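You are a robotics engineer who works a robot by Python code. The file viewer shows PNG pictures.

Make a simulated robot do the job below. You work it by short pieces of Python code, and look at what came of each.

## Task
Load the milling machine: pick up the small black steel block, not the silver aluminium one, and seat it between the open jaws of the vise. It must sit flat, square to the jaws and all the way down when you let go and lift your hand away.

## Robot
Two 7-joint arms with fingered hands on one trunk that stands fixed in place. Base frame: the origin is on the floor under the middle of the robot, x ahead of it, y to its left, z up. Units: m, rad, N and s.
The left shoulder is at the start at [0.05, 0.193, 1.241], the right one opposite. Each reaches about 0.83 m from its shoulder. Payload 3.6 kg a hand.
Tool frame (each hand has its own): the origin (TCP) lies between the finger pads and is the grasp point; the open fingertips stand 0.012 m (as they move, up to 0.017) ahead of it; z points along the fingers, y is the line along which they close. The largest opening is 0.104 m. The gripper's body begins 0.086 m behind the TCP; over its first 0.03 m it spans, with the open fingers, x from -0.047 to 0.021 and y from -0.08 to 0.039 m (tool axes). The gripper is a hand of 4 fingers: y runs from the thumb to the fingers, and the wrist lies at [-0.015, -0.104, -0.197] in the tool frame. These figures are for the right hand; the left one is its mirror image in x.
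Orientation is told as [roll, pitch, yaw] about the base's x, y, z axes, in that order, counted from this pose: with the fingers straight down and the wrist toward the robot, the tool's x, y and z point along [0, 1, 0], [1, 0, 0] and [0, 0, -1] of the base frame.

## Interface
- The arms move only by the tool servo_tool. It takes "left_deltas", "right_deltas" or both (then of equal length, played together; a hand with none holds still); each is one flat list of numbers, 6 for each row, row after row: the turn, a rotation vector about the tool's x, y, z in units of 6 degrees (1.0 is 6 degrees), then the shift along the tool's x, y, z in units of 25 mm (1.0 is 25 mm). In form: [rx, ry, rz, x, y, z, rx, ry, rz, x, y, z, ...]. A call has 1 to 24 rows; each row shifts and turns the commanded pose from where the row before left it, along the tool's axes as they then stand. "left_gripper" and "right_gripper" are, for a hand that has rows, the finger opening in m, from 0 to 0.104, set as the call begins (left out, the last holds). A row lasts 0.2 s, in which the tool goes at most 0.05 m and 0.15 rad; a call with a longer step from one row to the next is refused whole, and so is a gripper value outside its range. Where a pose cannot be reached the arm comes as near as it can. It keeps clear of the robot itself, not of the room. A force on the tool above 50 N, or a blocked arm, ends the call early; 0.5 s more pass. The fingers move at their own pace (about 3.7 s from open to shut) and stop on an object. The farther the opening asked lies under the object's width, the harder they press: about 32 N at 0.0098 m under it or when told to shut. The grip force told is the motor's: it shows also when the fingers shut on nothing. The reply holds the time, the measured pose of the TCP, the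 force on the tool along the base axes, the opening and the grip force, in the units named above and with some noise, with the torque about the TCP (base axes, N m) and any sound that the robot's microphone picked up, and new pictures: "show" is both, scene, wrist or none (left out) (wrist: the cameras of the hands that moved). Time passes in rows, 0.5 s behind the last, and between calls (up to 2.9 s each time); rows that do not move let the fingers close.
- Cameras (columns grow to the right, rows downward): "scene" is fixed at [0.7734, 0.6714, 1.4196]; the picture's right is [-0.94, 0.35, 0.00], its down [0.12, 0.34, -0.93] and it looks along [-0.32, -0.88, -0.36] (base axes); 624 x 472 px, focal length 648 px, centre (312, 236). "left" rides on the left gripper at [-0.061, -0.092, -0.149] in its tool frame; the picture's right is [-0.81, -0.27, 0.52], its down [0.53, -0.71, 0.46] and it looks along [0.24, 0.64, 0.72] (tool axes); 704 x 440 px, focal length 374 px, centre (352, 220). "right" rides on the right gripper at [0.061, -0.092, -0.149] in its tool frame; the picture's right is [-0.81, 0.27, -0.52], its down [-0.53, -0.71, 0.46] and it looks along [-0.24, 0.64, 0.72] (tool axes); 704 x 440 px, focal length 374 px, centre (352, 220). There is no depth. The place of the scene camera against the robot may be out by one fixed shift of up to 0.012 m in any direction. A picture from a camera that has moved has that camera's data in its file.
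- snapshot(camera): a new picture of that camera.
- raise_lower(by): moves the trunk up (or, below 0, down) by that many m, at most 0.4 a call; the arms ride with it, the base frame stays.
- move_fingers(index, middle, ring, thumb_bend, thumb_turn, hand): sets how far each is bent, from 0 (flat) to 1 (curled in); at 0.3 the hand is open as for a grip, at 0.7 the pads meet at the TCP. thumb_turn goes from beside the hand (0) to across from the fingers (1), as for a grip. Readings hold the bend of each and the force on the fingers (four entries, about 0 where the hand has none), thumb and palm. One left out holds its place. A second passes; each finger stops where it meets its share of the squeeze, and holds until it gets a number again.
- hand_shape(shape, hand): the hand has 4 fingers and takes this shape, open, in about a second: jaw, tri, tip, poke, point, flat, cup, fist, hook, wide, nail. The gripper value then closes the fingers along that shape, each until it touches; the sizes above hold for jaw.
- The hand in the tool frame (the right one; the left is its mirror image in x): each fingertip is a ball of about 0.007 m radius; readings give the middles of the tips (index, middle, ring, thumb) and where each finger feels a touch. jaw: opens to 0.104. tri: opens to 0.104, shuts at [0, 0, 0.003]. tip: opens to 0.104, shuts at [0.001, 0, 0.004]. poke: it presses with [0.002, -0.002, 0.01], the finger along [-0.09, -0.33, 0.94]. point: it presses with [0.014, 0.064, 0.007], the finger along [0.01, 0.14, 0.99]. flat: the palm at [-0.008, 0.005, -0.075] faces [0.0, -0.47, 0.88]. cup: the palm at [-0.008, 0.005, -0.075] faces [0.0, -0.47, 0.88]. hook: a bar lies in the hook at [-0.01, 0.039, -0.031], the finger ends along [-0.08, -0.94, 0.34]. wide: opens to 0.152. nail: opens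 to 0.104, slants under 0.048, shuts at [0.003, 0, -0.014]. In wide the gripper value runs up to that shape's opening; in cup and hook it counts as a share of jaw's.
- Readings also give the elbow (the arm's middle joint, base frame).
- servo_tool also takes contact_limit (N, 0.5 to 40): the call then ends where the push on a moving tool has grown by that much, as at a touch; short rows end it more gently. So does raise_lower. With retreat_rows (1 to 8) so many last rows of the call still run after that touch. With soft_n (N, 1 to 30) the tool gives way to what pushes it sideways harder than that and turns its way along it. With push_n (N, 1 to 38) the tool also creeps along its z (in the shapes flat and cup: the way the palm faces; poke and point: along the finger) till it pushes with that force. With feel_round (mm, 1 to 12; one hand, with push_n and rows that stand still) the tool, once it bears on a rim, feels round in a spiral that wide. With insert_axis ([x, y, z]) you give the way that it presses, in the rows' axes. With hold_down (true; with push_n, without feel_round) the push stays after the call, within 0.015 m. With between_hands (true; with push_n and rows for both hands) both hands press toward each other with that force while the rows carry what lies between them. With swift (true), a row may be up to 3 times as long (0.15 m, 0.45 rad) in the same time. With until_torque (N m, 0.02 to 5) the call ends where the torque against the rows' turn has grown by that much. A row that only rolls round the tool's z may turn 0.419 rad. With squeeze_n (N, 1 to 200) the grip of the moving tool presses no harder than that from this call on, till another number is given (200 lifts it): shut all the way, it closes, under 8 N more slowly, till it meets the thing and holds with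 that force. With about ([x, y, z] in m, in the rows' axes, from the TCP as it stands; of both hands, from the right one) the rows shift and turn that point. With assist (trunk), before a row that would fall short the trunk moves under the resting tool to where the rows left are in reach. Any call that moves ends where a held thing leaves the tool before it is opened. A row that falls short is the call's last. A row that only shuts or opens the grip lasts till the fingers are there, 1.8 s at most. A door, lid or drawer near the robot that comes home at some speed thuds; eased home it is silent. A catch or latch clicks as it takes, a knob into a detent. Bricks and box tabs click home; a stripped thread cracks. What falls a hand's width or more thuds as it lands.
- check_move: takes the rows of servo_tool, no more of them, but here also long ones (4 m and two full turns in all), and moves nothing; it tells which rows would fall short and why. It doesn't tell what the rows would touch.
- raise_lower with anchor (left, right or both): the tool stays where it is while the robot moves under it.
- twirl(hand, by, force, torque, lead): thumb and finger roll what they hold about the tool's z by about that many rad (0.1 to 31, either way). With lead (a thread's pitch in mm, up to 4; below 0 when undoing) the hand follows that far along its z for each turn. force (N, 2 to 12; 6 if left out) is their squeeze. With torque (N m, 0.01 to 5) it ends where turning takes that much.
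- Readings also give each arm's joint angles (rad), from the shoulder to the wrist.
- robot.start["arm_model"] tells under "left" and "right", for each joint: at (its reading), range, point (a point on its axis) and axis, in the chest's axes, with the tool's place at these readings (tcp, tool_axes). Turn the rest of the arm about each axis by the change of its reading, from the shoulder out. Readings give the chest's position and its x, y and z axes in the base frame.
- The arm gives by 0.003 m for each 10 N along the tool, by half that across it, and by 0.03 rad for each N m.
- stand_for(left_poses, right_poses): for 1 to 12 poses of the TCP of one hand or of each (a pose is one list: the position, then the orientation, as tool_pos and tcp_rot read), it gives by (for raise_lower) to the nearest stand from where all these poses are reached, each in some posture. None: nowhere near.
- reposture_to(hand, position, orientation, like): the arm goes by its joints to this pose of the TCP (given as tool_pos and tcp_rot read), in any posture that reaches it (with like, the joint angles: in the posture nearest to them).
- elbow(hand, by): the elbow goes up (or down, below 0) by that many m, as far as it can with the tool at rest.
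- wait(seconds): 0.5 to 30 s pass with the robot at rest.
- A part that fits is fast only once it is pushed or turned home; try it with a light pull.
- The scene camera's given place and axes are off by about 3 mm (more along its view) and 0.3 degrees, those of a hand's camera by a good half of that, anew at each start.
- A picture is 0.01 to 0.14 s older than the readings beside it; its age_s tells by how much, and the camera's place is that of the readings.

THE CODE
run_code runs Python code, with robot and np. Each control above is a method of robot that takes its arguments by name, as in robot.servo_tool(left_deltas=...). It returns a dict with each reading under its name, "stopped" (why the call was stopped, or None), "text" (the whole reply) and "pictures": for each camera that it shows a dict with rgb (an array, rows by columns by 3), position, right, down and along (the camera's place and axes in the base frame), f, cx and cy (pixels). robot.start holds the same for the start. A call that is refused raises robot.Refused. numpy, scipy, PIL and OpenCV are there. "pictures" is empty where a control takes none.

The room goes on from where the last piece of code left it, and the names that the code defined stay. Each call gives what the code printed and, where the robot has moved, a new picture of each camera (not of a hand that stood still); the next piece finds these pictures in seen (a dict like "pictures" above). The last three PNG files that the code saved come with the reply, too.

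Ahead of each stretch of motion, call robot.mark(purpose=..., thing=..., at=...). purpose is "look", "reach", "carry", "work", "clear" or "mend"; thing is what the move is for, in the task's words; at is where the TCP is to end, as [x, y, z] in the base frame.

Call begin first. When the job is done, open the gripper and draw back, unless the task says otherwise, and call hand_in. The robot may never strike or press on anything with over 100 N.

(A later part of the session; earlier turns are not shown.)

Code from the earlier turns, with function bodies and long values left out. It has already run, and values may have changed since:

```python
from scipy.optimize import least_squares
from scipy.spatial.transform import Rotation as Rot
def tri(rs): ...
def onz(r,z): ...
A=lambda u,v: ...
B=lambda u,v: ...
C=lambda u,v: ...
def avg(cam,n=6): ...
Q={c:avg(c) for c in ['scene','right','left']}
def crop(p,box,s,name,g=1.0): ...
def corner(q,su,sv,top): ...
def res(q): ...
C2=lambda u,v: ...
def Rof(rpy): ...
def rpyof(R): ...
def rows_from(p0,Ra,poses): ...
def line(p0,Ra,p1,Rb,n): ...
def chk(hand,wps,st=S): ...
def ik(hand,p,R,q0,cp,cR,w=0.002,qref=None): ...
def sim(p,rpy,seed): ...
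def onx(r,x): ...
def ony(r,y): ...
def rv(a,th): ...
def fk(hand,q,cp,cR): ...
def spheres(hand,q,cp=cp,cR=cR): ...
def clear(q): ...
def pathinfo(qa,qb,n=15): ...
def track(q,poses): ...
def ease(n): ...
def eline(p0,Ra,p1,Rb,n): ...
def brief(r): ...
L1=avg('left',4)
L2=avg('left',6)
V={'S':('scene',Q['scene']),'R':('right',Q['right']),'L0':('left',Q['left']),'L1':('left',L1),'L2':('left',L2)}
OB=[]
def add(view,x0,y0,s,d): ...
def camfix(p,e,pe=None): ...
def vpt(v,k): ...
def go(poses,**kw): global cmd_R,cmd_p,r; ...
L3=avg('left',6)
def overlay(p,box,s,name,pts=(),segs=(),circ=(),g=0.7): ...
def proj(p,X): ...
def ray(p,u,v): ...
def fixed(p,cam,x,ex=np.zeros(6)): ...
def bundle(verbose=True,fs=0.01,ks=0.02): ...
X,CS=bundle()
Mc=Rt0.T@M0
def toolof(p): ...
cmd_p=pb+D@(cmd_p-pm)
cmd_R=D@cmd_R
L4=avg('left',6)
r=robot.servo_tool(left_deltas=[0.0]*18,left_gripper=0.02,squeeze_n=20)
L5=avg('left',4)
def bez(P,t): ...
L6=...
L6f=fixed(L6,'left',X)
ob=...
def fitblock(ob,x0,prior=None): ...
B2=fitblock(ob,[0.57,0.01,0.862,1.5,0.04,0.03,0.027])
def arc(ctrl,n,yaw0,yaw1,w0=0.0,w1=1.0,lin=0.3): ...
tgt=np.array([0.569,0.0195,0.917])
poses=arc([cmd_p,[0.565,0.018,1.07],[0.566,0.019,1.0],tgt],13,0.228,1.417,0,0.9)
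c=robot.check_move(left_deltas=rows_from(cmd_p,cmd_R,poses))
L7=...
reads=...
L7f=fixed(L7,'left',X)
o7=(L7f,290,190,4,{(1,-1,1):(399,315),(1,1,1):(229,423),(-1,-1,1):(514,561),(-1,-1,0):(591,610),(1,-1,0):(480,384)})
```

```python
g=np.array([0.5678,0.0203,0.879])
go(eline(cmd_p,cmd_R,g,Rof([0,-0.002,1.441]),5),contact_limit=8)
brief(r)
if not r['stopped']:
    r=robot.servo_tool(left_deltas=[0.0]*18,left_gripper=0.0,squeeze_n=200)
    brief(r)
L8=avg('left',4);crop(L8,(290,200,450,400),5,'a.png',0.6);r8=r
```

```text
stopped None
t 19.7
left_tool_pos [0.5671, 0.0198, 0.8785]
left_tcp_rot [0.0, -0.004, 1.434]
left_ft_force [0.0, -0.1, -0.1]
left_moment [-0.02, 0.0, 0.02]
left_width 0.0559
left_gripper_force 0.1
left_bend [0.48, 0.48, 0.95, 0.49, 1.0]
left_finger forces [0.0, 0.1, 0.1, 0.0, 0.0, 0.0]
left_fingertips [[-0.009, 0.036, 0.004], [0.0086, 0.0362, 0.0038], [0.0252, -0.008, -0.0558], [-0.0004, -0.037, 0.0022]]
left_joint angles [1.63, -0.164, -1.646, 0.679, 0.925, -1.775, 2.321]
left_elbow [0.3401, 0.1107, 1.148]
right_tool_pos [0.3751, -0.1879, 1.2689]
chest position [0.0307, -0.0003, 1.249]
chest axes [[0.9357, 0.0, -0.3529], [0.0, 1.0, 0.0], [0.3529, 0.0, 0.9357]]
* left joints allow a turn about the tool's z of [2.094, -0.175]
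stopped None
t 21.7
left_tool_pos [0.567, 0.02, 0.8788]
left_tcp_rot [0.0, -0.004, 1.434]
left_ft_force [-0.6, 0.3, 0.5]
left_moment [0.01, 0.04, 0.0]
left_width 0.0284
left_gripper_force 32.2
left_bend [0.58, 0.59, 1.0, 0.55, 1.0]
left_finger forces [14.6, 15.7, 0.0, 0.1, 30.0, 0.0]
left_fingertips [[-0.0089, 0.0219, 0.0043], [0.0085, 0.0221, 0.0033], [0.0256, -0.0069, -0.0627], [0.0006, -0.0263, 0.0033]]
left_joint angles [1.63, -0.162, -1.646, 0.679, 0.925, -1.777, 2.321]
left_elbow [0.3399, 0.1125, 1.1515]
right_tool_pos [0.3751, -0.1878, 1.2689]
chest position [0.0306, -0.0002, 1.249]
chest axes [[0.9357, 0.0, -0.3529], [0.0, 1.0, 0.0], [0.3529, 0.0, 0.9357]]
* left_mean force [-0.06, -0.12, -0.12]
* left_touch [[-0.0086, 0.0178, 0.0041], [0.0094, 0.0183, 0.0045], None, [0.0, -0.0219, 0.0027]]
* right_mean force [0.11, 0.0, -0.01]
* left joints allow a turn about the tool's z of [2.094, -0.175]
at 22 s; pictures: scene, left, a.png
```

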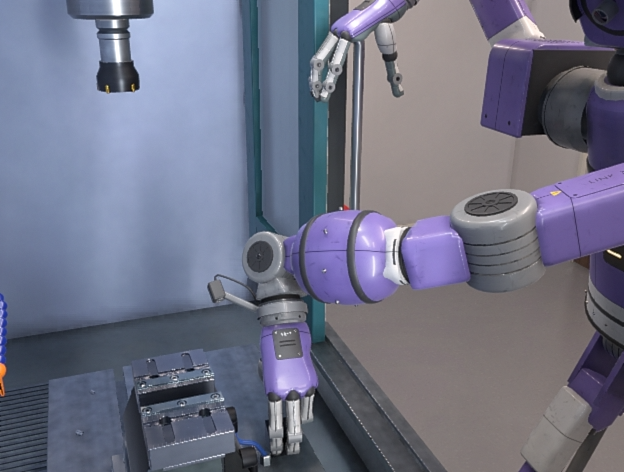

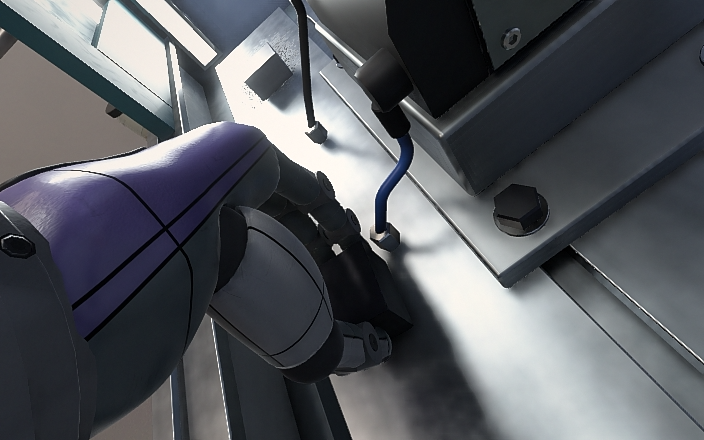

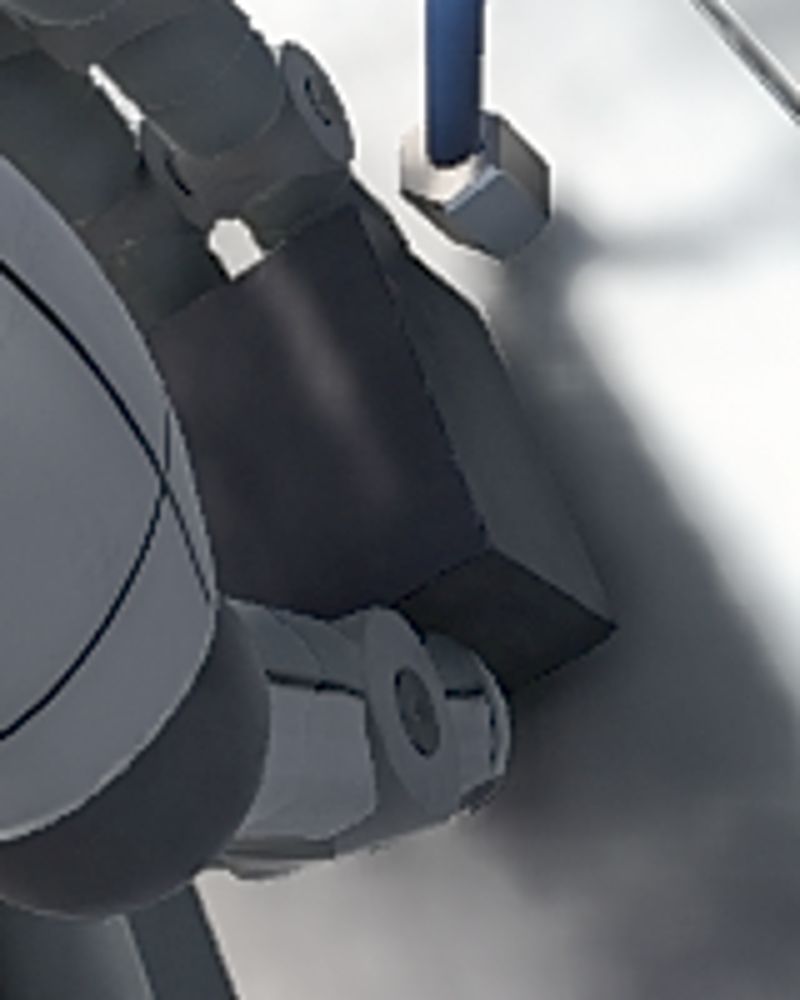

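```python
robot.mark(purpose='carry',thing='small black steel block',at=[0.702,0.102,1.042])
ps=eline(cmd_p,cmd_R,cmd_p+[0,0,0.015],cmd_R,3);ps+= [ps[-1]]*3
go(ps);brief(r)
L9=avg('left',4);crop(L9,(290,200,450,400),5,'a.png',0.6)
```

```text
stopped None
t 23.0
left_tool_pos [0.5682, 0.0201, 0.8923]
left_tcp_rot [0.0, -0.004, 1.434]
left_ft_force [0.4, 0.6, -2.2]
left_moment [0.03, -0.02, 0.01]
left_width 0.0278
left_gripper_force 31.8
left_bend [0.58, 0.58, 1.0, 0.55, 1.0]
left_finger forces [14.8, 16.2, 0.0, 0.1, 31.1, 0.0]
left_fingertips [[-0.0089, 0.0219, 0.0043], [0.0085, 0.0221, 0.0033], [0.025, -0.0039, -0.0662], [0.0006, -0.0263, 0.0033]]
left_joint angles [1.653, -0.14, -1.628, 0.735, 0.93, -1.813, 2.332]
left_elbow [0.3412, 0.121, 1.1581]
right_tool_pos [0.3753, -0.1878, 1.2689]
chest position [0.0309, -0.0002, 1.249]
chest axes [[0.9356, 0.0, -0.3531], [0.0, 1.0, 0.0], [0.3531, 0.0, 0.9356]]
* left_mean force [-0.14, -0.45, -2.7]
* left_touch [[-0.0086, 0.0185, 0.0036], [0.0089, 0.019, 0.0039], None, [0.0, -0.0223, 0.0029]]
* right_mean force [-0.05, -0.2, -0.45]
* left joints allow a turn about the tool's z of [2.094, -0.175]
at 23 s; pictures: scene, left, a.png
```

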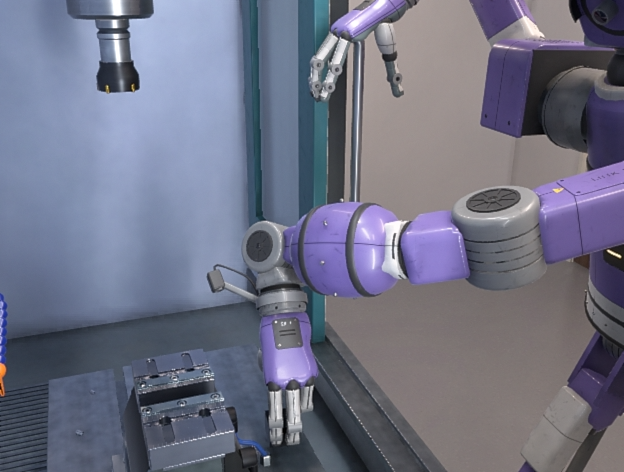

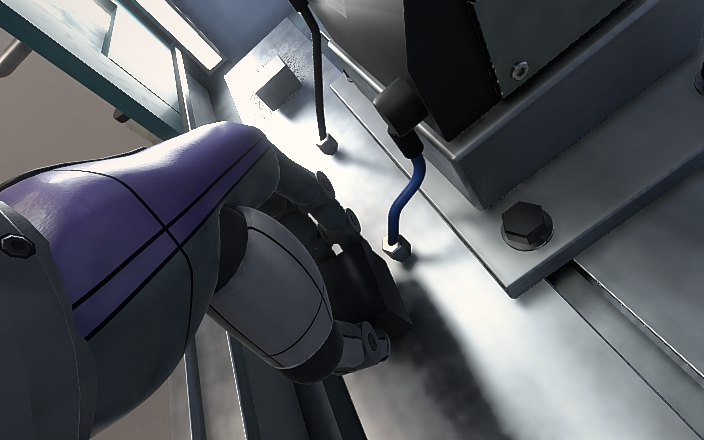

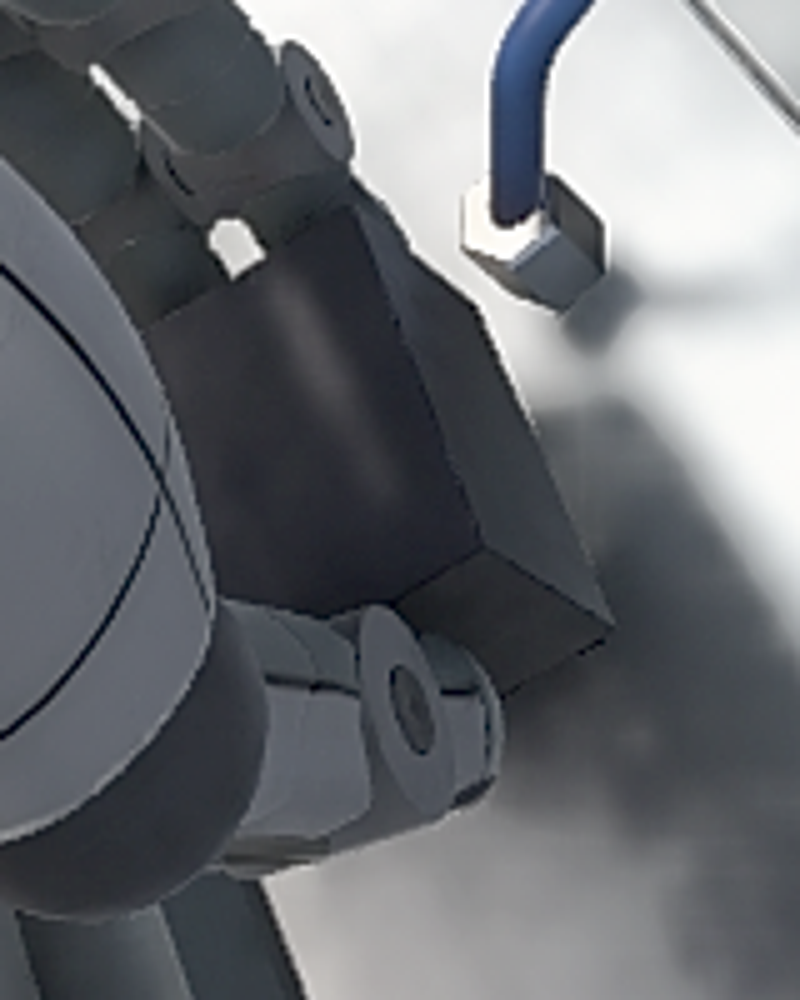

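```python
poses=arc([cmd_p,cmd_p+[-0.002,0,0.03],[0.567,0.024,0.965]],8,1.441,1.10,0.1,1.0,lin=0.5)
go(poses);brief(r)
L10=avg('left',4);crop(L10,(290,200,450,400),5,'a.png',0.6)
```

```text
stopped None
t 25.0
left_tool_pos [0.5676, 0.0238, 0.9637]
left_tcp_rot [0.001, -0.003, 1.096]
left_ft_force [-0.2, -0.7, -3.3]
left_moment [-0.03, 0.02, 0.01]
left_width 0.028
left_gripper_force 32.3
left_bend [0.58, 0.58, 1.0, 0.55, 1.0]
left_finger forces [14.8, 16.2, 0.0, 0.0, 31.1, 0.0]
left_fingertips [[-0.0089, 0.0219, 0.0043], [0.0085, 0.0221, 0.0033], [0.025, -0.0039, -0.0662], [0.0006, -0.0263, 0.0033]]
left_joint angles [1.798, 0.065, -1.635, 1.19, 0.955, -1.852, 2.187]
left_elbow [0.3606, 0.1843, 1.1939]
right_tool_pos [0.3752, -0.1878, 1.2688]
chest position [0.0309, -0.0002, 1.2488]
chest axes [[0.9354, 0.0, -0.3535], [0.0, 1.0, 0.0], [0.3535, 0.0, 0.9354]]
* left_touch [[-0.0095, 0.0186, 0.0034], [0.0089, 0.0177, 0.0038], None, [-0.0001, -0.0217, 0.0029]]
* left joints allow a turn about the tool's z of [3.142, -0.698]
at 25 s; pictures: scene, left, a.png
```

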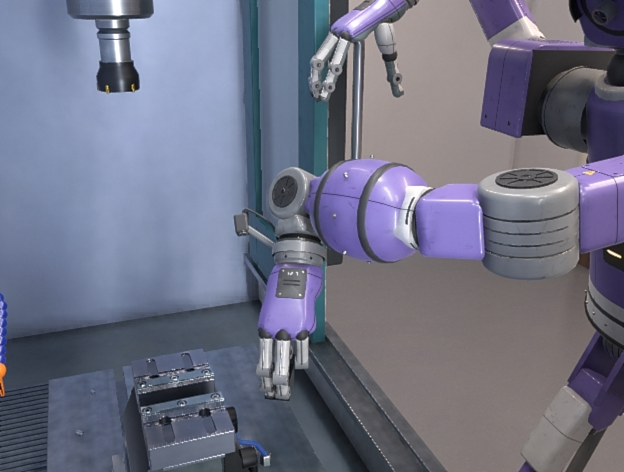

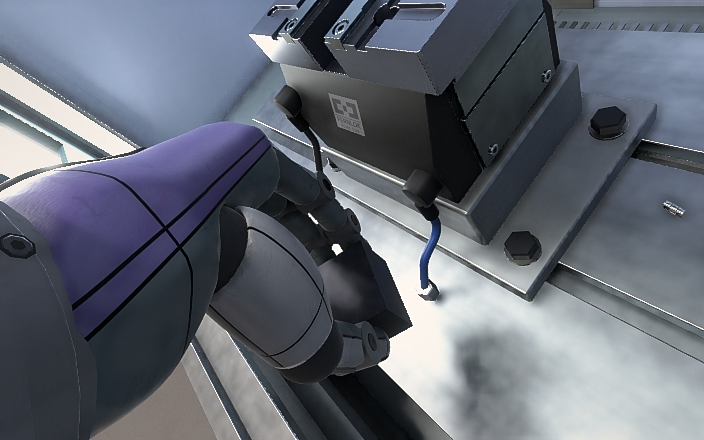

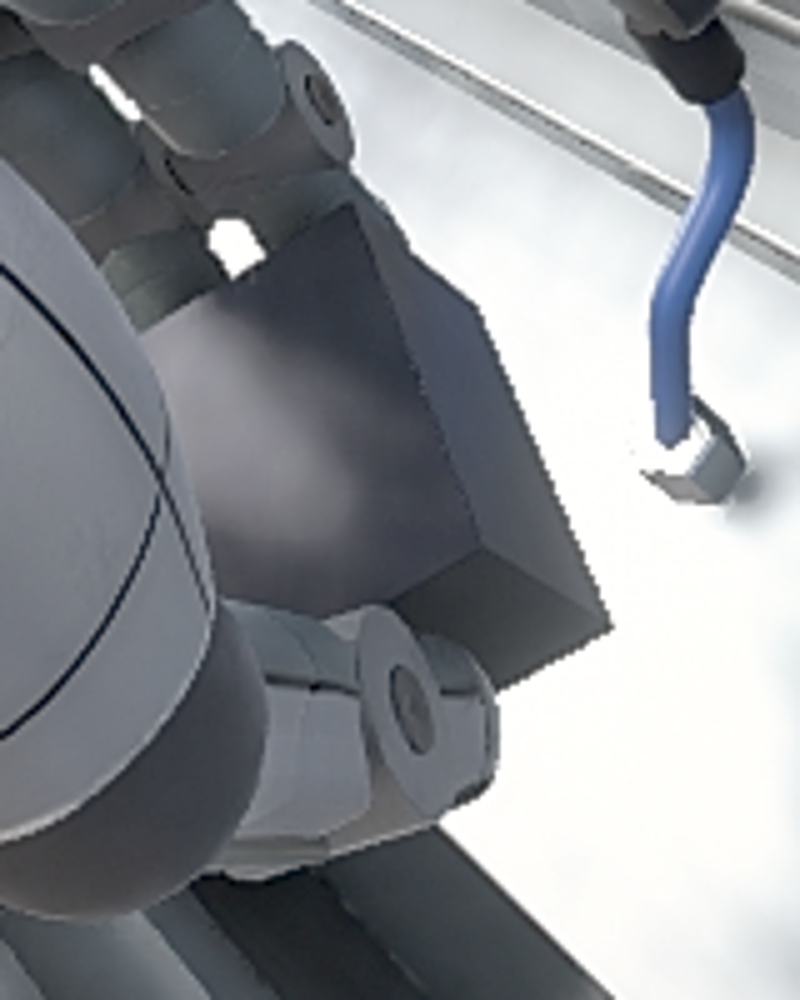

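```python
hov=np.array([0.703,0.1021,1.060])
poses=arc([cmd_p,[0.562,0.035,1.07],[0.585,0.085,1.095],[0.685,0.102,1.095],hov],20,1.10,0.0,0.0,0.88,lin=0.45)
print(np.array([p for p,R in poses]).round(3))
c=robot.check_move(left_deltas=rows_from(cmd_p,cmd_R,poses));print(c['text'])
assert all(p[2]>1.058 for p,R in poses if p[0]>0.605)
if 'every row is in reach' in c['text']:
    go(poses);brief(r)
    L11=avg('left',6);S11=avg('scene',6);R11=avg('right',4)
    crop(L11,(290,170,510,420),4,'a.png',0.6);crop(S11,(125,335,235,435),9,'b.png',0.6);crop(R11,(95,0,205,95),9,'c.png',0.6)
```

```text
[[0.567 0.025 0.971]
 [0.567 0.026 0.98 ]
 [0.566 0.028 0.99 ]
 [0.567 0.03  1.001]
 [0.568 0.033 1.013]
 [0.57  0.038 1.026]
 [0.573 0.043 1.039]
 [0.578 0.05  1.051]
 [0.586 0.057 1.062]
 [0.596 0.065 1.071]
 [0.608 0.073 1.078]
 [0.622 0.08  1.082]
 [0.635 0.086 1.084]
 [0.649 0.091 1.084]
 [0.662 0.095 1.082]
 [0.674 0.098 1.08 ]
 [0.684 0.1   1.076]
 [0.693 0.101 1.071]
 [0.699 0.102 1.065]
 [0.703 0.102 1.06 ]]
every row is in reach
left fingertips at the last pose, as now bent (base frame): [[0.726, 0.093, 1.055], [0.726, 0.111, 1.055], [0.7, 0.127, 1.125], [0.678, 0.102, 1.056]]
stopped None
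t 29.5
left_tool_pos [0.7034, 0.1035, 1.0588]
left_tcp_rot [0.001, 0.001, 0.0]
left_ft_force [-0.6, -0.2, -3.3]
left_moment [0.01, -0.03, -0.01]
left_width 0.0281
left_gripper_force 31.5
left_bend [0.58, 0.58, 1.0, 0.55, 1.0]
left_finger forces [15.0, 15.9, 0.0, 0.0, 31.0, 0.0]
left_fingertips [[-0.0077, 0.0219, 0.0032], [0.0085, 0.0221, 0.0033], [0.025, -0.0039, -0.0662], [0.0006, -0.0263, 0.0033]]
left_joint angles [1.944, 0.342, -1.536, 0.997, 1.136, -1.11, 0.747]
left_elbow [0.3548, 0.2698, 1.2437]
right_tool_pos [0.3753, -0.1878, 1.2689]
chest position [0.0325, 0.0005, 1.2486]
chest axes [[0.9351, 0.0, -0.3545], [0.0, 1.0, -0.0001], [0.3545, 0.0001, 0.9351]]
* left_touch [[-0.0077, 0.0192, 0.0045], [0.009, 0.0175, 0.0039], None, [0.0002, -0.0212, 0.0027]]
* left joints allow a turn about the tool's z of [0.873, -0.873]
at 29 s; pictures: scene, left, a.png, b.png, c.png
```

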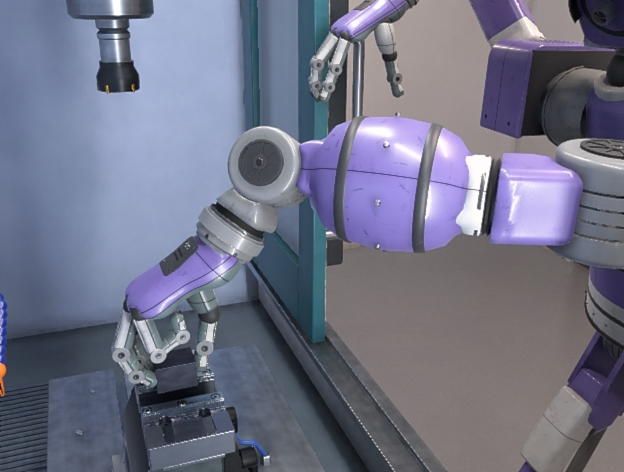

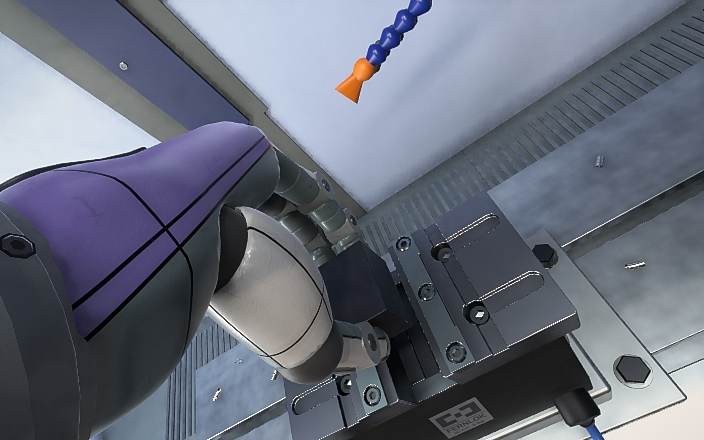

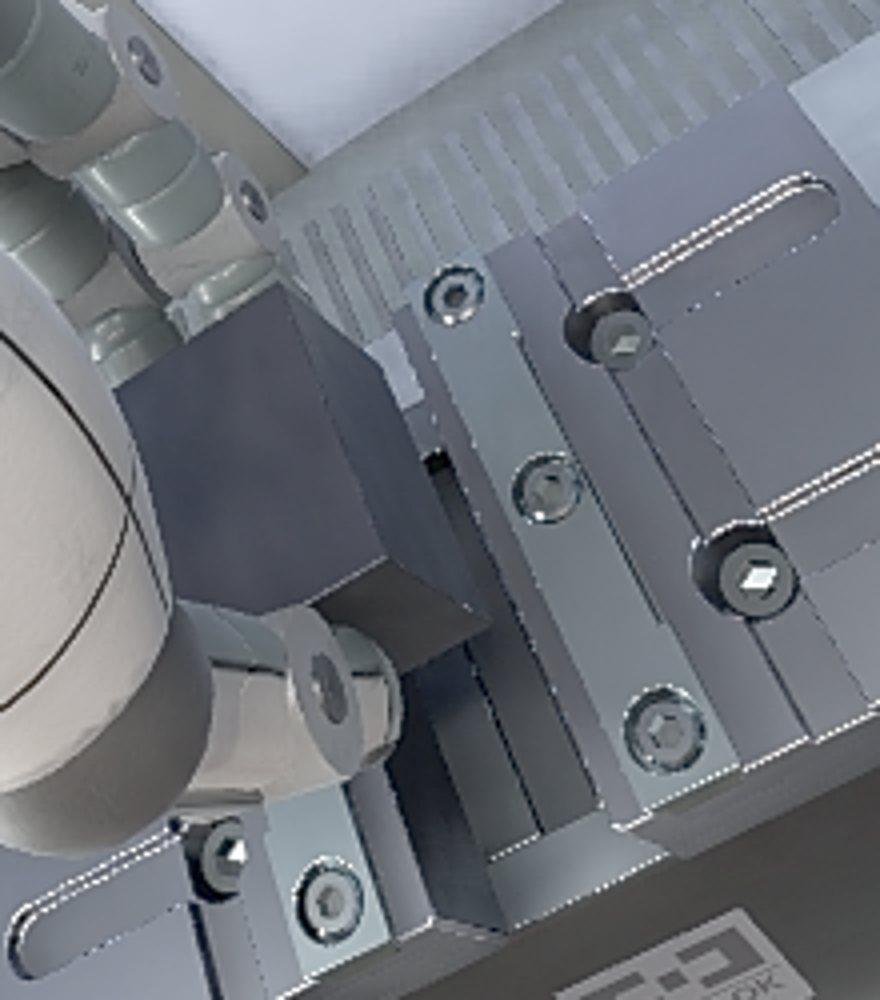

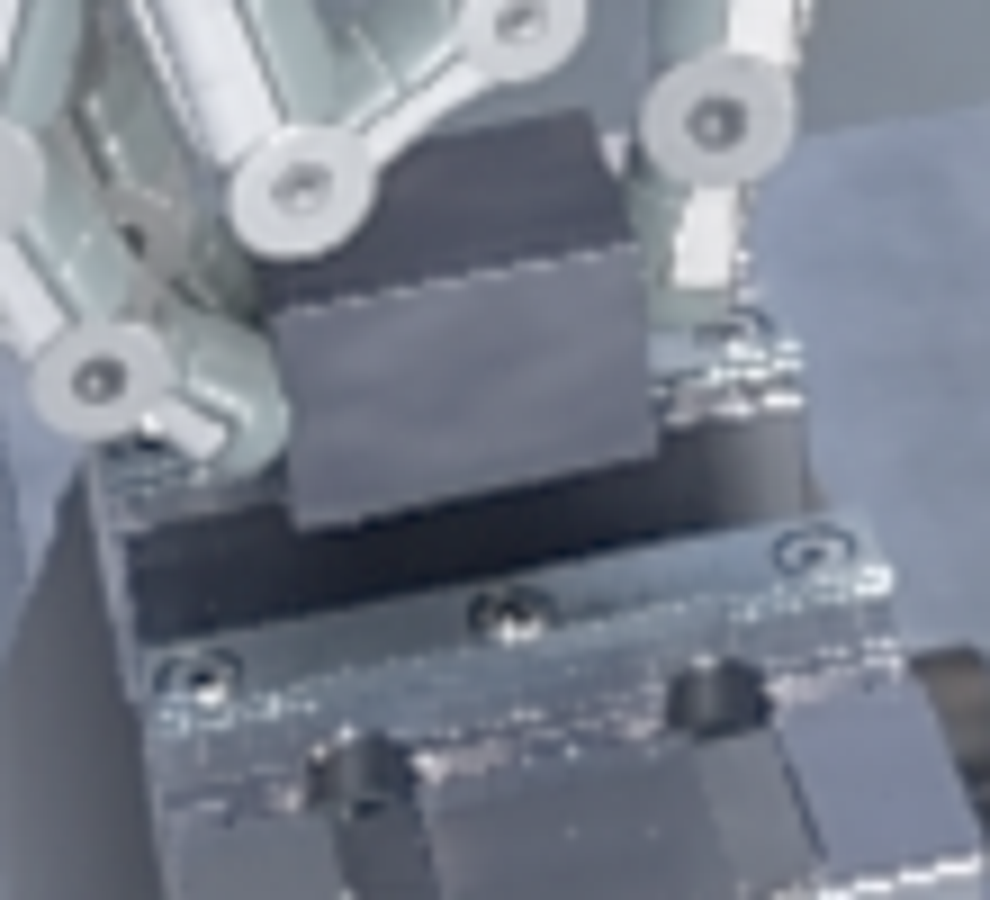

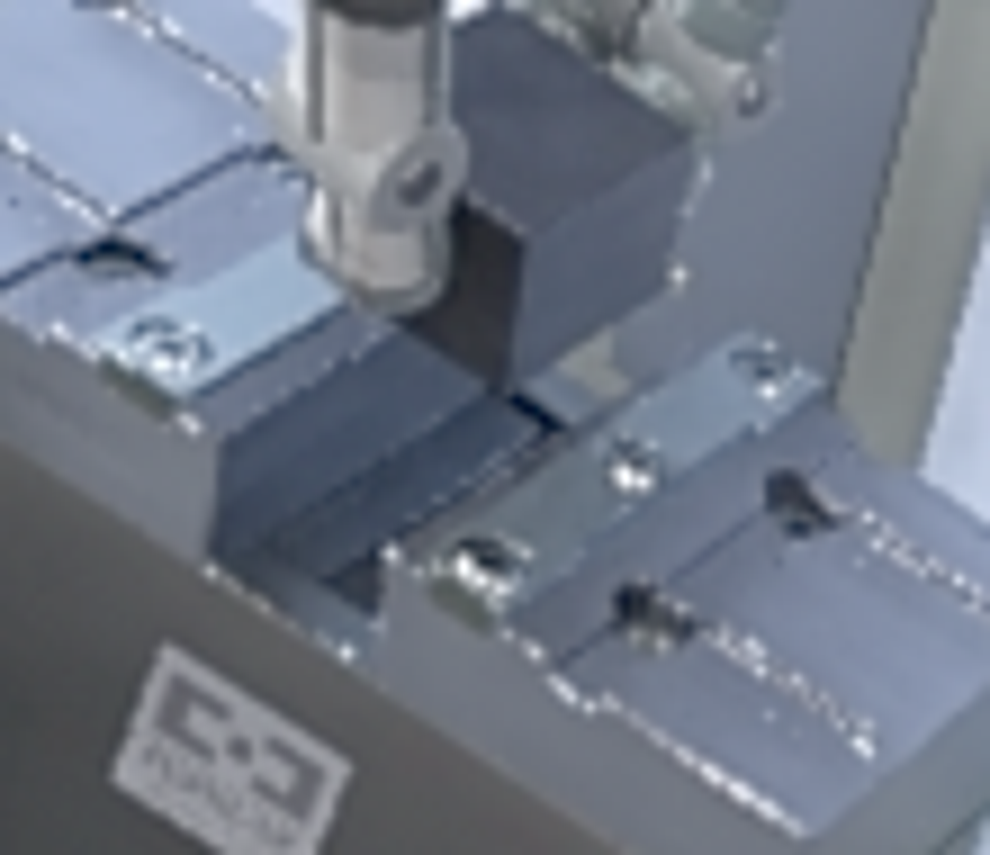

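```python
V['L11']=('left',L11);V['R11']=('right',R11)
add('L11',290,170,4,dict(bR2=(455,295),bR1=(548,488),bR0=(665,729),bL0=(329,900),eL0=(433,921),eR0=(613,828),eR2=(391,314),iR0=(644,811),iL0=(388,943)))
add('R11',95,0,9,dict(bL0=(168,345),bR0=(486,562),bR1=(631,463),bR2=(763,367),eL0=(217,441),eR0=(385,553)))
X,CS=bundle()
def corner6(q,su,sv,top):
    return q[:3]+Rot.from_euler('xyz',q[3:6]).as_matrix()@np.array([su*q[6]/2,sv*q[7]/2,top*q[8]])
def fit6(ob,x0,tilt=1.0):
    def res(q):
        r=[(proj(c,corner6(q,*k))-[x+u/s,y+v/s])/0.4 for c,x,y,s,d in ob for k,(u,v) in d.items()]
        return np.concatenate(r+[(q[6:]-X[4:7])/0.0003,q[3:5]/tilt])
    f=least_squares(res,x0,x_scale=0.001);sd=np.sqrt(np.diag(np.linalg.inv(f.jac.T@f.jac)))
    seat=X[7:10]-[0,0,X[15]]
    print('rel to seat mm',(f.x[:3]-seat)*1000,'deg',np.degrees(f.x[3:6]-[0,0,X[10]]),'dims',f.x[6:],'sd',sd[:3]*1000,np.degrees(sd[3:6]),'rms',np.sqrt(np.mean(f.fun**2))*.4);return f.x
oL=(CS['L11'],290,170,4,{(1,-1,1):(280,283),(-1,-1,1):(386,557),(-1,-1,0):(490,621),(1,-1,0):(383,364)})
oS=(CS['S'],125,335,9,{(1,1,1):(272,314),(-1,1,1):(640,246),(-1,1,0):(656,457),(1,1,0):(294,533),(-1,-1,1):(588,108)})
oR=(CS['R11'],95,0,9,{(-1,-1,1):(525,236),(1,-1,1):(697,133),(1,1,1):(500,2),(-1,-1,0):(510,390),(1,-1,0):(675,285)})
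x0=np.r_[0.702,0.102,1.04,0,0,0,X[4:7]]
H=fit6([oL,oS,oR],x0);fit6([oL,oS],x0);fit6([oS,oR],x0);
```

```text
block [ 0.5473 -0.0531  0.8626  0.7669  0.0393  0.0301  0.0273] [0.0009 0.0008 0.002  0.0037 0.0002 0.0002 0.0003]
vise [ 0.6999  0.1009  1.0297 -0.004   0.0337  0.0237  0.0398  0.0128  0.0042
  0.0175] [0.0009 0.0008 0.0018 0.0022 0.0001 0.0001 0.0001 0.0001 0.0002 0.0001]
cam [[ 0.0093  0.0034 -0.0017  0.0009 -0.0005 -0.0008]
 [-0.0023 -0.001  -0.0007 -0.001  -0.0016  0.002 ]
 [-0.0002  0.0004 -0.0006  0.0049  0.0032 -0.0028]] [-0.0012 -0.0016  0.0034 -0.0033 -0.0051  0.0111] [0.0075 0.018  0.0049 0.0051 0.0042 0.0061]
rms px 0.36608872726796404 cost 75.31092782656636
('L1', (-1, 1, 1)) [-0.9598  0.1297]
('L0', 'eR0') [ 0.9626 -0.0373]
('L0', 'iL2') [-1.1039 -0.2725]
('S', 'eR2') [-0.9696 -0.2825]
('L11', 'bR0') [-0.0659  0.9508]
('L11', 'eR0') [1.1549 0.6006]
('L11', 'iR0') [-0.6257 -0.9986]
('L11', 'iL0') [-0.3109 -2.576 ]
rel to seat mm [ 2.1468  1.7269 16.6171] deg [-1.0915  0.3422  0.0748] dims [0.0393 0.03   0.0271] sd [0.1409 0.182  0.2107] [0.342  0.2939 0.234 ] rms 0.3686219625320655
rel to seat mm [ 2.1509  2.0121 16.4745] deg [-0.6606  0.2932  0.1477] dims [0.0393 0.0302 0.0273] sd [0.1457 0.21   0.2309] [0.3763 0.3106 0.2505] rms 0.22863073173290527
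rel to seat mm [ 2.2383  1.2479 16.5734] deg [-1.848   0.1325  0.2433] dims [0.0395 0.03   0.0272] sd [0.2047 0.3107 0.2375] [0.6058 0.4047 0.4334] rms 0.3597523083100668
at 29 s; pictures: none, as the robot has not moved
```

```python
OB[:]=[o for o in OB if not(o[0]=='L11' and o[1]=='iL0')]
r11=r
go(eline(cmd_p,cmd_R,cmd_p+[-0.002,-0.0019,-0.0100],Rof([0.008,-0.003,-0.002]),3),contact_limit=4);brief(r)
L12=avg('left',6);S12=avg('scene',6);R12=avg('right',6)
crop(L12,(330,220,490,420),5,'a.png',0.55);crop(S12,(125,335,235,435),9,'b.png',0.6);crop(R12,(95,0,205,95),9,'c.png',0.6)
```

```text
stopped None
t 30.6
left_tool_pos [0.7019, 0.0994, 1.0497]
left_tcp_rot [0.009, -0.001, -0.007]
left_ft_force [-0.3, -0.2, -3.1]
left_moment [0.02, 0.0, -0.01]
left_width 0.0281
left_gripper_force 32.0
left_bend [0.58, 0.58, 1.0, 0.55, 1.0]
left_finger forces [14.9, 15.9, 0.0, 0.0, 30.9, 0.0]
left_fingertips [[-0.0077, 0.0219, 0.0032], [0.0085, 0.0221, 0.0033], [0.025, -0.0039, -0.0662], [0.0006, -0.0263, 0.0033]]
left_joint angles [1.93, 0.346, -1.543, 1.019, 1.115, -1.101, 0.766]
left_elbow [0.3534, 0.269, 1.2423]
right_tool_pos [0.3754, -0.1878, 1.2688]
chest position [0.0325, 0.0004, 1.2486]
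chest axes [[0.935, 0.0, -0.3545], [0.0, 1.0, 0.0], [0.3545, 0.0, 0.935]]
* left_touch [[-0.0081, 0.0184, 0.0039], [0.0097, 0.0172, 0.0037], None, [-0.0002, -0.0213, 0.0031]]
* left joints allow a turn about the tool's z of [0.873, -0.873]
at 31 s; pictures: scene, left, a.png, b.png, c.png
```

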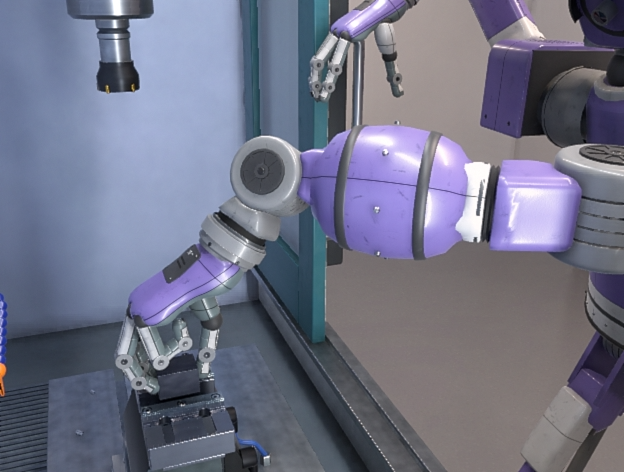

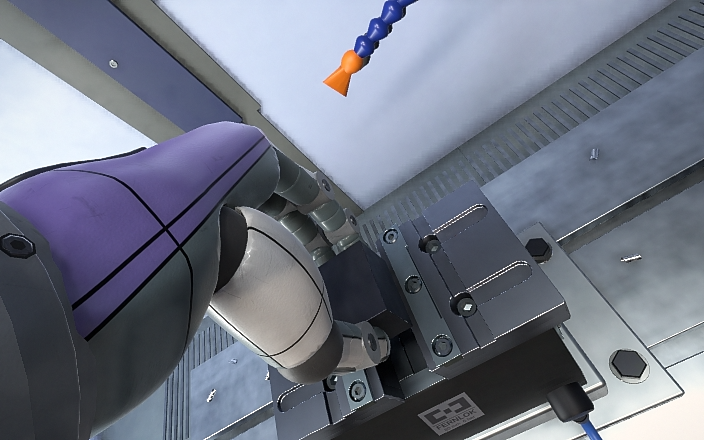

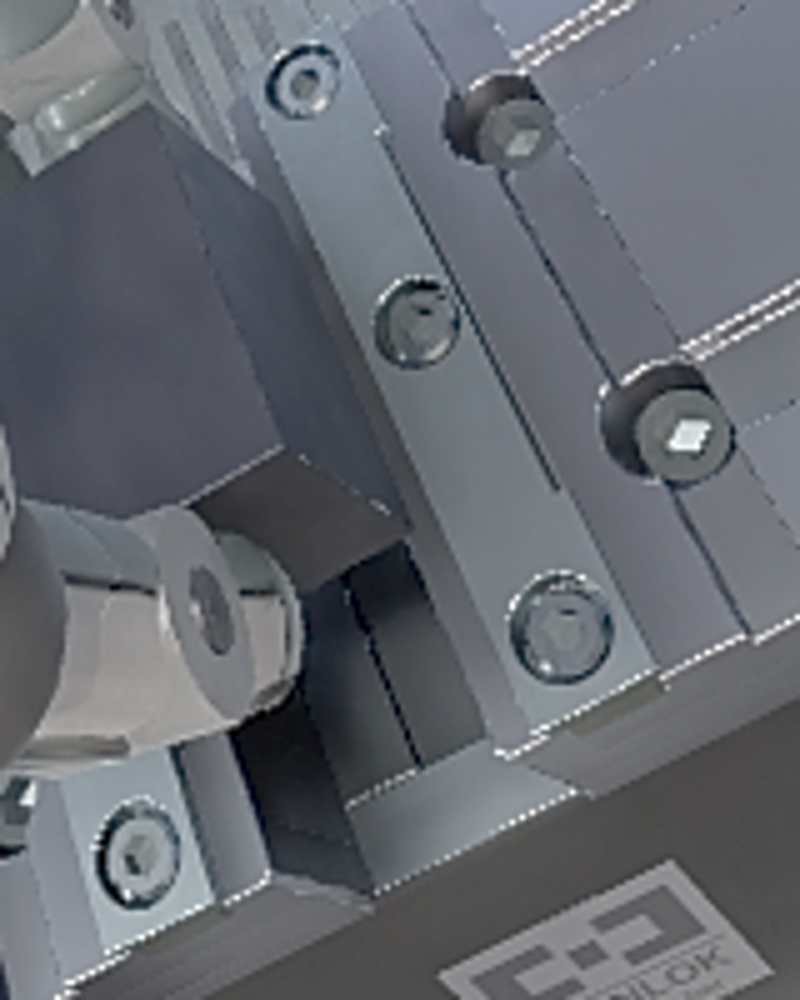

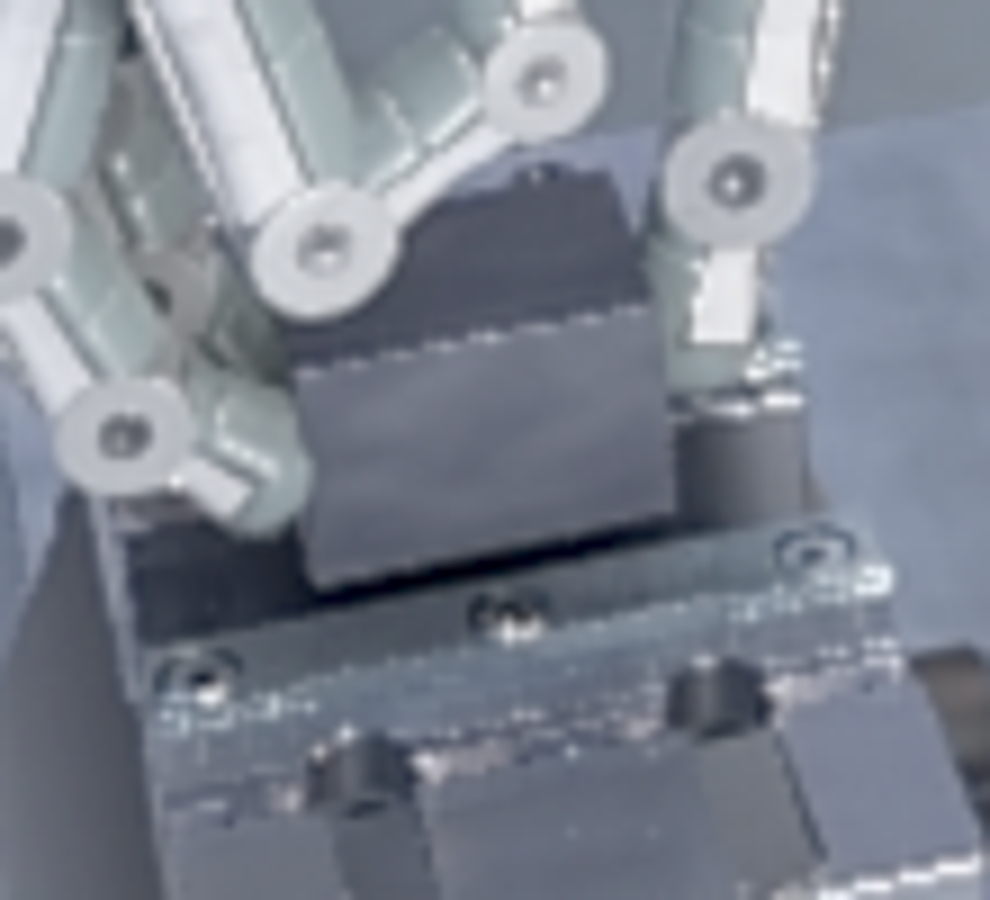

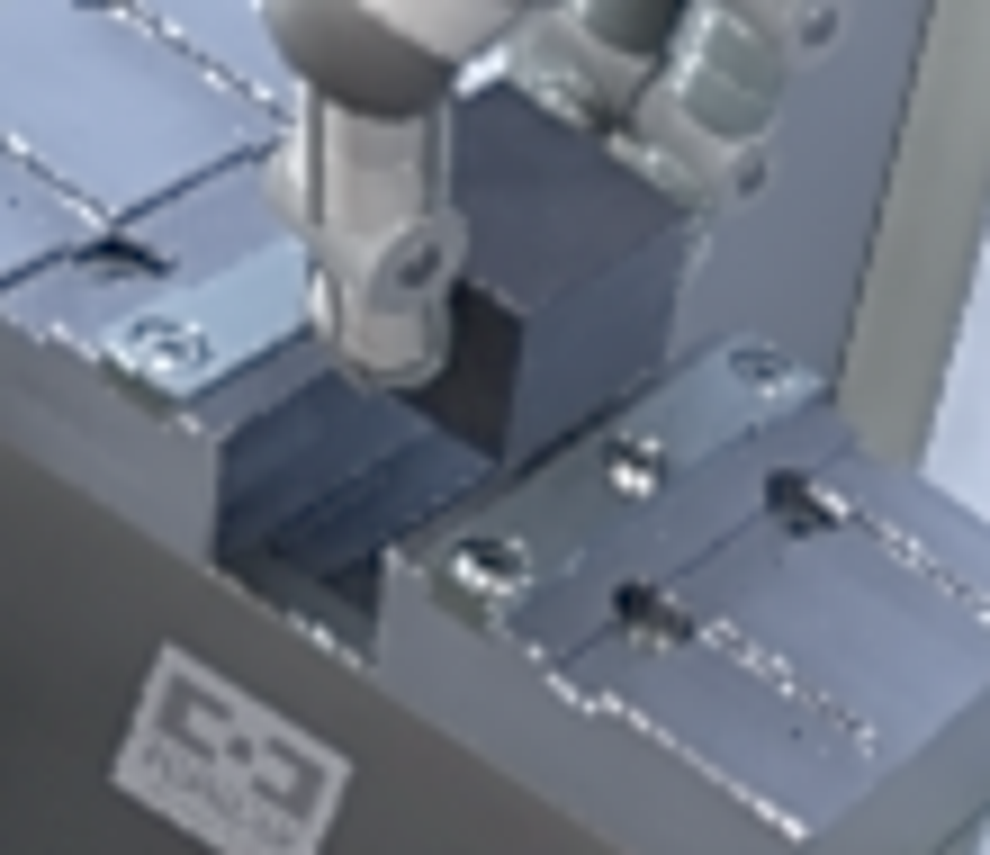

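```python
V['L12']=('left',L12)
add('L12',330,220,5,dict(bR2=(303,81),bR1=(417,322),bR0=(561,629),bL0=(138,854),eL0=(270,874),eR0=(500,757),eR2=(230,104),iR0=(530,731),iL0=(212,903)))
X,CS=bundle()
oL=(CS['L12'],330,220,5,{(1,-1,1):(151,103),(-1,-1,1):(283,447),(-1,-1,0):(412,527),(1,-1,0):(279,205)})
oS=(CS['S'],125,335,9,{(1,1,1):(293,376),(-1,1,1):(661,304),(-1,1,0):(676,513),(1,1,0):(315,592),(-1,-1,1):(608,167)})
oR=(CS['R11'],95,0,9,{(-1,-1,1):(524,316),(1,-1,1):(692,213),(1,1,1):(500,80),(-1,-1,0):(507,466)})
H=fit6([oL,oS,oR],x0);fit6([oL,oS],x0);fit6([oS,oR],x0);
def vsegs():
    v=X[7:17];return [(vpt(v,a+s+'0'),vpt(v,a+s+'2'),c) for a,c in (('e','yellow'),('i','red')) for s in 'LR']
overlay(CS['L12'],(330,220,490,420),5,'a.png',pts=[corner6(H,i,j,c) for i in(1,-1) for j in (1,-1) for c in (0,1)],segs=vsegs(),g=0.55)
```

```text
block [ 0.547  -0.0534  0.8626  0.7663  0.0393  0.0301  0.0273] [0.0009 0.0008 0.002  0.0037 0.0002 0.0002 0.0003]
vise [ 0.6998  0.1006  1.0298 -0.0049  0.0338  0.0237  0.0399  0.0128  0.0042
  0.0174] [0.0009 0.0008 0.0018 0.002  0.0001 0.0001 0.0001 0.0001 0.0002 0.0001]
cam [[ 0.0092  0.003  -0.0022  0.0009 -0.0002 -0.0005]
 [-0.0021 -0.0008 -0.0008 -0.0013 -0.0013  0.0024]
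 [ 0.      0.0008 -0.0008  0.0057  0.003  -0.0027]] [-0.0013 -0.0021  0.0029 -0.0035 -0.0062  0.0117] [0.0075 0.018  0.0049 0.005  0.0041 0.0061]
rms px 0.35926858493010944 cost 82.80968743610822
('L1', (-1, 1, 1)) [-0.9619  0.1176]
('L0', 'eR0') [ 1.0017 -0.0703]
('L0', 'iL2') [-1.031  -0.3506]
('S', 'eR2') [-1.028  -0.3314]
('L11', 'eR0') [1.1432 0.4586]
('L11', 'iR0') [-0.8354 -0.9978]
('L12', 'iL0') [-0.4487 -2.2556]
rel to seat mm [-0.0751 -0.7032  6.5757] deg [-0.4286  0.467  -0.1782] dims [0.0395 0.03   0.0271] sd [0.143  0.1867 0.2167] [0.3508 0.2985 0.2382] rms 0.34521264525454826
rel to seat mm [-0.0483 -0.4989  6.5975] deg [-0.1718  0.357  -0.2412] dims [0.0396 0.0302 0.0273] sd [0.1475 0.21   0.2319] [0.378  0.3118 0.2508] rms 0.29751882699434884
rel to seat mm [-0.133  -1.1505  6.3773] deg [-0.8762  0.7183  0.0051] dims [0.0396 0.0301 0.0273] sd [0.2271 0.3773 0.2532] [0.6997 0.4431 0.4796] rms 0.3300699044770522
at 31 s; pictures: a.png
```

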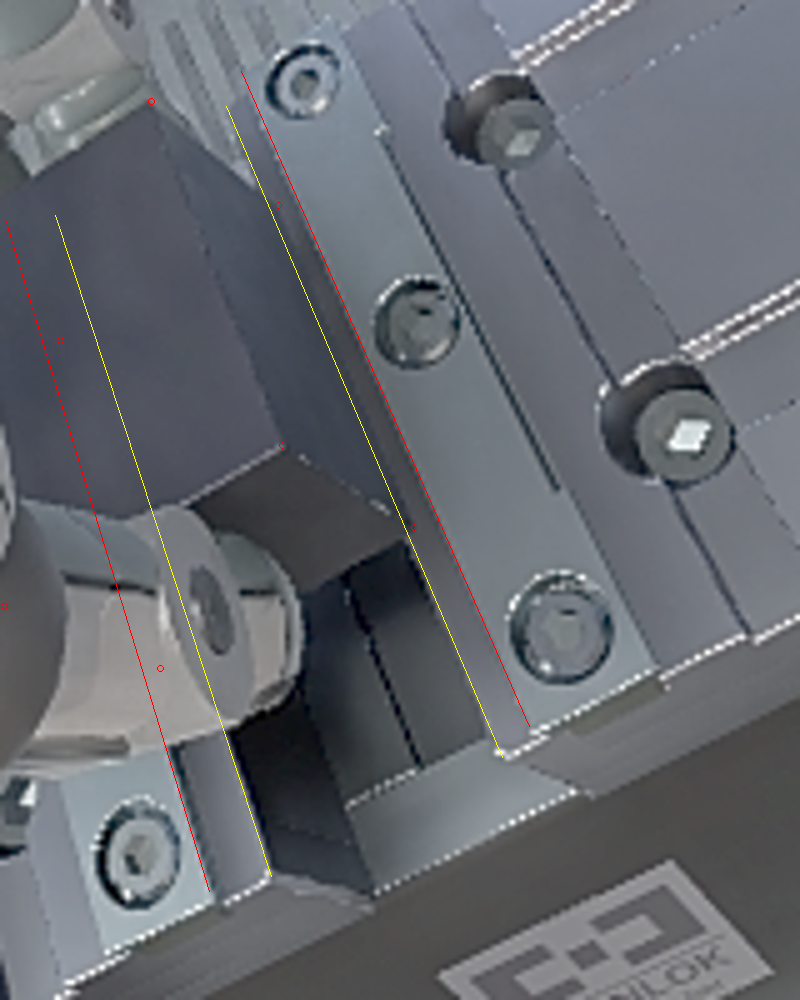

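```python
p0_=cmd_p.copy();Rn=Rof([0.009,-0.005,-0.001])
ps=[(p0_+[0,dy,-dz],Rn) for dy,dz in [(0.0004,0.002),(0.0006,0.004),(0.0006,0.0058),(0.0006,0.007),(0.0006,0.008),(0.0006,0.009),(0.0006,0.010)]]
go(ps,contact_limit=5);brief(r)
L13=avg('left',6);S13=avg('scene',6);R13=avg('right',6)
crop(L13,(330,220,490,420),5,'a.png',0.55);crop(S13,(125,335,235,435),9,'b.png',0.6);crop(R13,(95,0,205,95),9,'c.png',0.6)
```

```text
stopped stopped in row 7 (left hand): the force on the tool changed by as much as was asked; the commanded pose now lies on the row's line, as far along as the tool got
t 32.6
left_tool_pos [0.7017, 0.1002, 1.0434]
left_tcp_rot [0.009, -0.003, -0.007]
left_ft_force [-0.1, 0.5, -1.6]
left_moment [0.01, -0.01, 0.01]
left_width 0.0278
left_gripper_force 32.5
left_bend [0.58, 0.58, 1.0, 0.55, 1.0]
left_finger forces [14.7, 16.0, 0.1, 0.1, 30.8, 0.0]
left_fingertips [[-0.0077, 0.0219, 0.0032], [0.0085, 0.0221, 0.0033], [0.025, -0.0039, -0.0662], [0.0008, -0.0258, 0.0032]]
left_joint angles [1.918, 0.346, -1.543, 1.018, 1.105, -1.093, 0.768]
left_elbow [0.351, 0.2702, 1.2374]
right_tool_pos [0.3752, -0.1878, 1.2688]
chest position [0.0323, 0.0004, 1.2485]
chest axes [[0.9351, 0.0, -0.3545], [0.0, 1.0, 0.0], [0.3545, 0.0, 0.9351]]
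* left_touch [[-0.0082, 0.0183, 0.0042], [0.0089, 0.0182, 0.0035], None, [0.001, -0.0221, 0.0024]]
* left joints allow a turn about the tool's z of [0.873, -0.873]
* stopped in row 7 (left hand) the force on the tool changed by as much as was asked; the commanded pose now lies on the row's line, as far along as the tool got
at 33 s; pictures: scene, left, a.png, b.png, c.png
```

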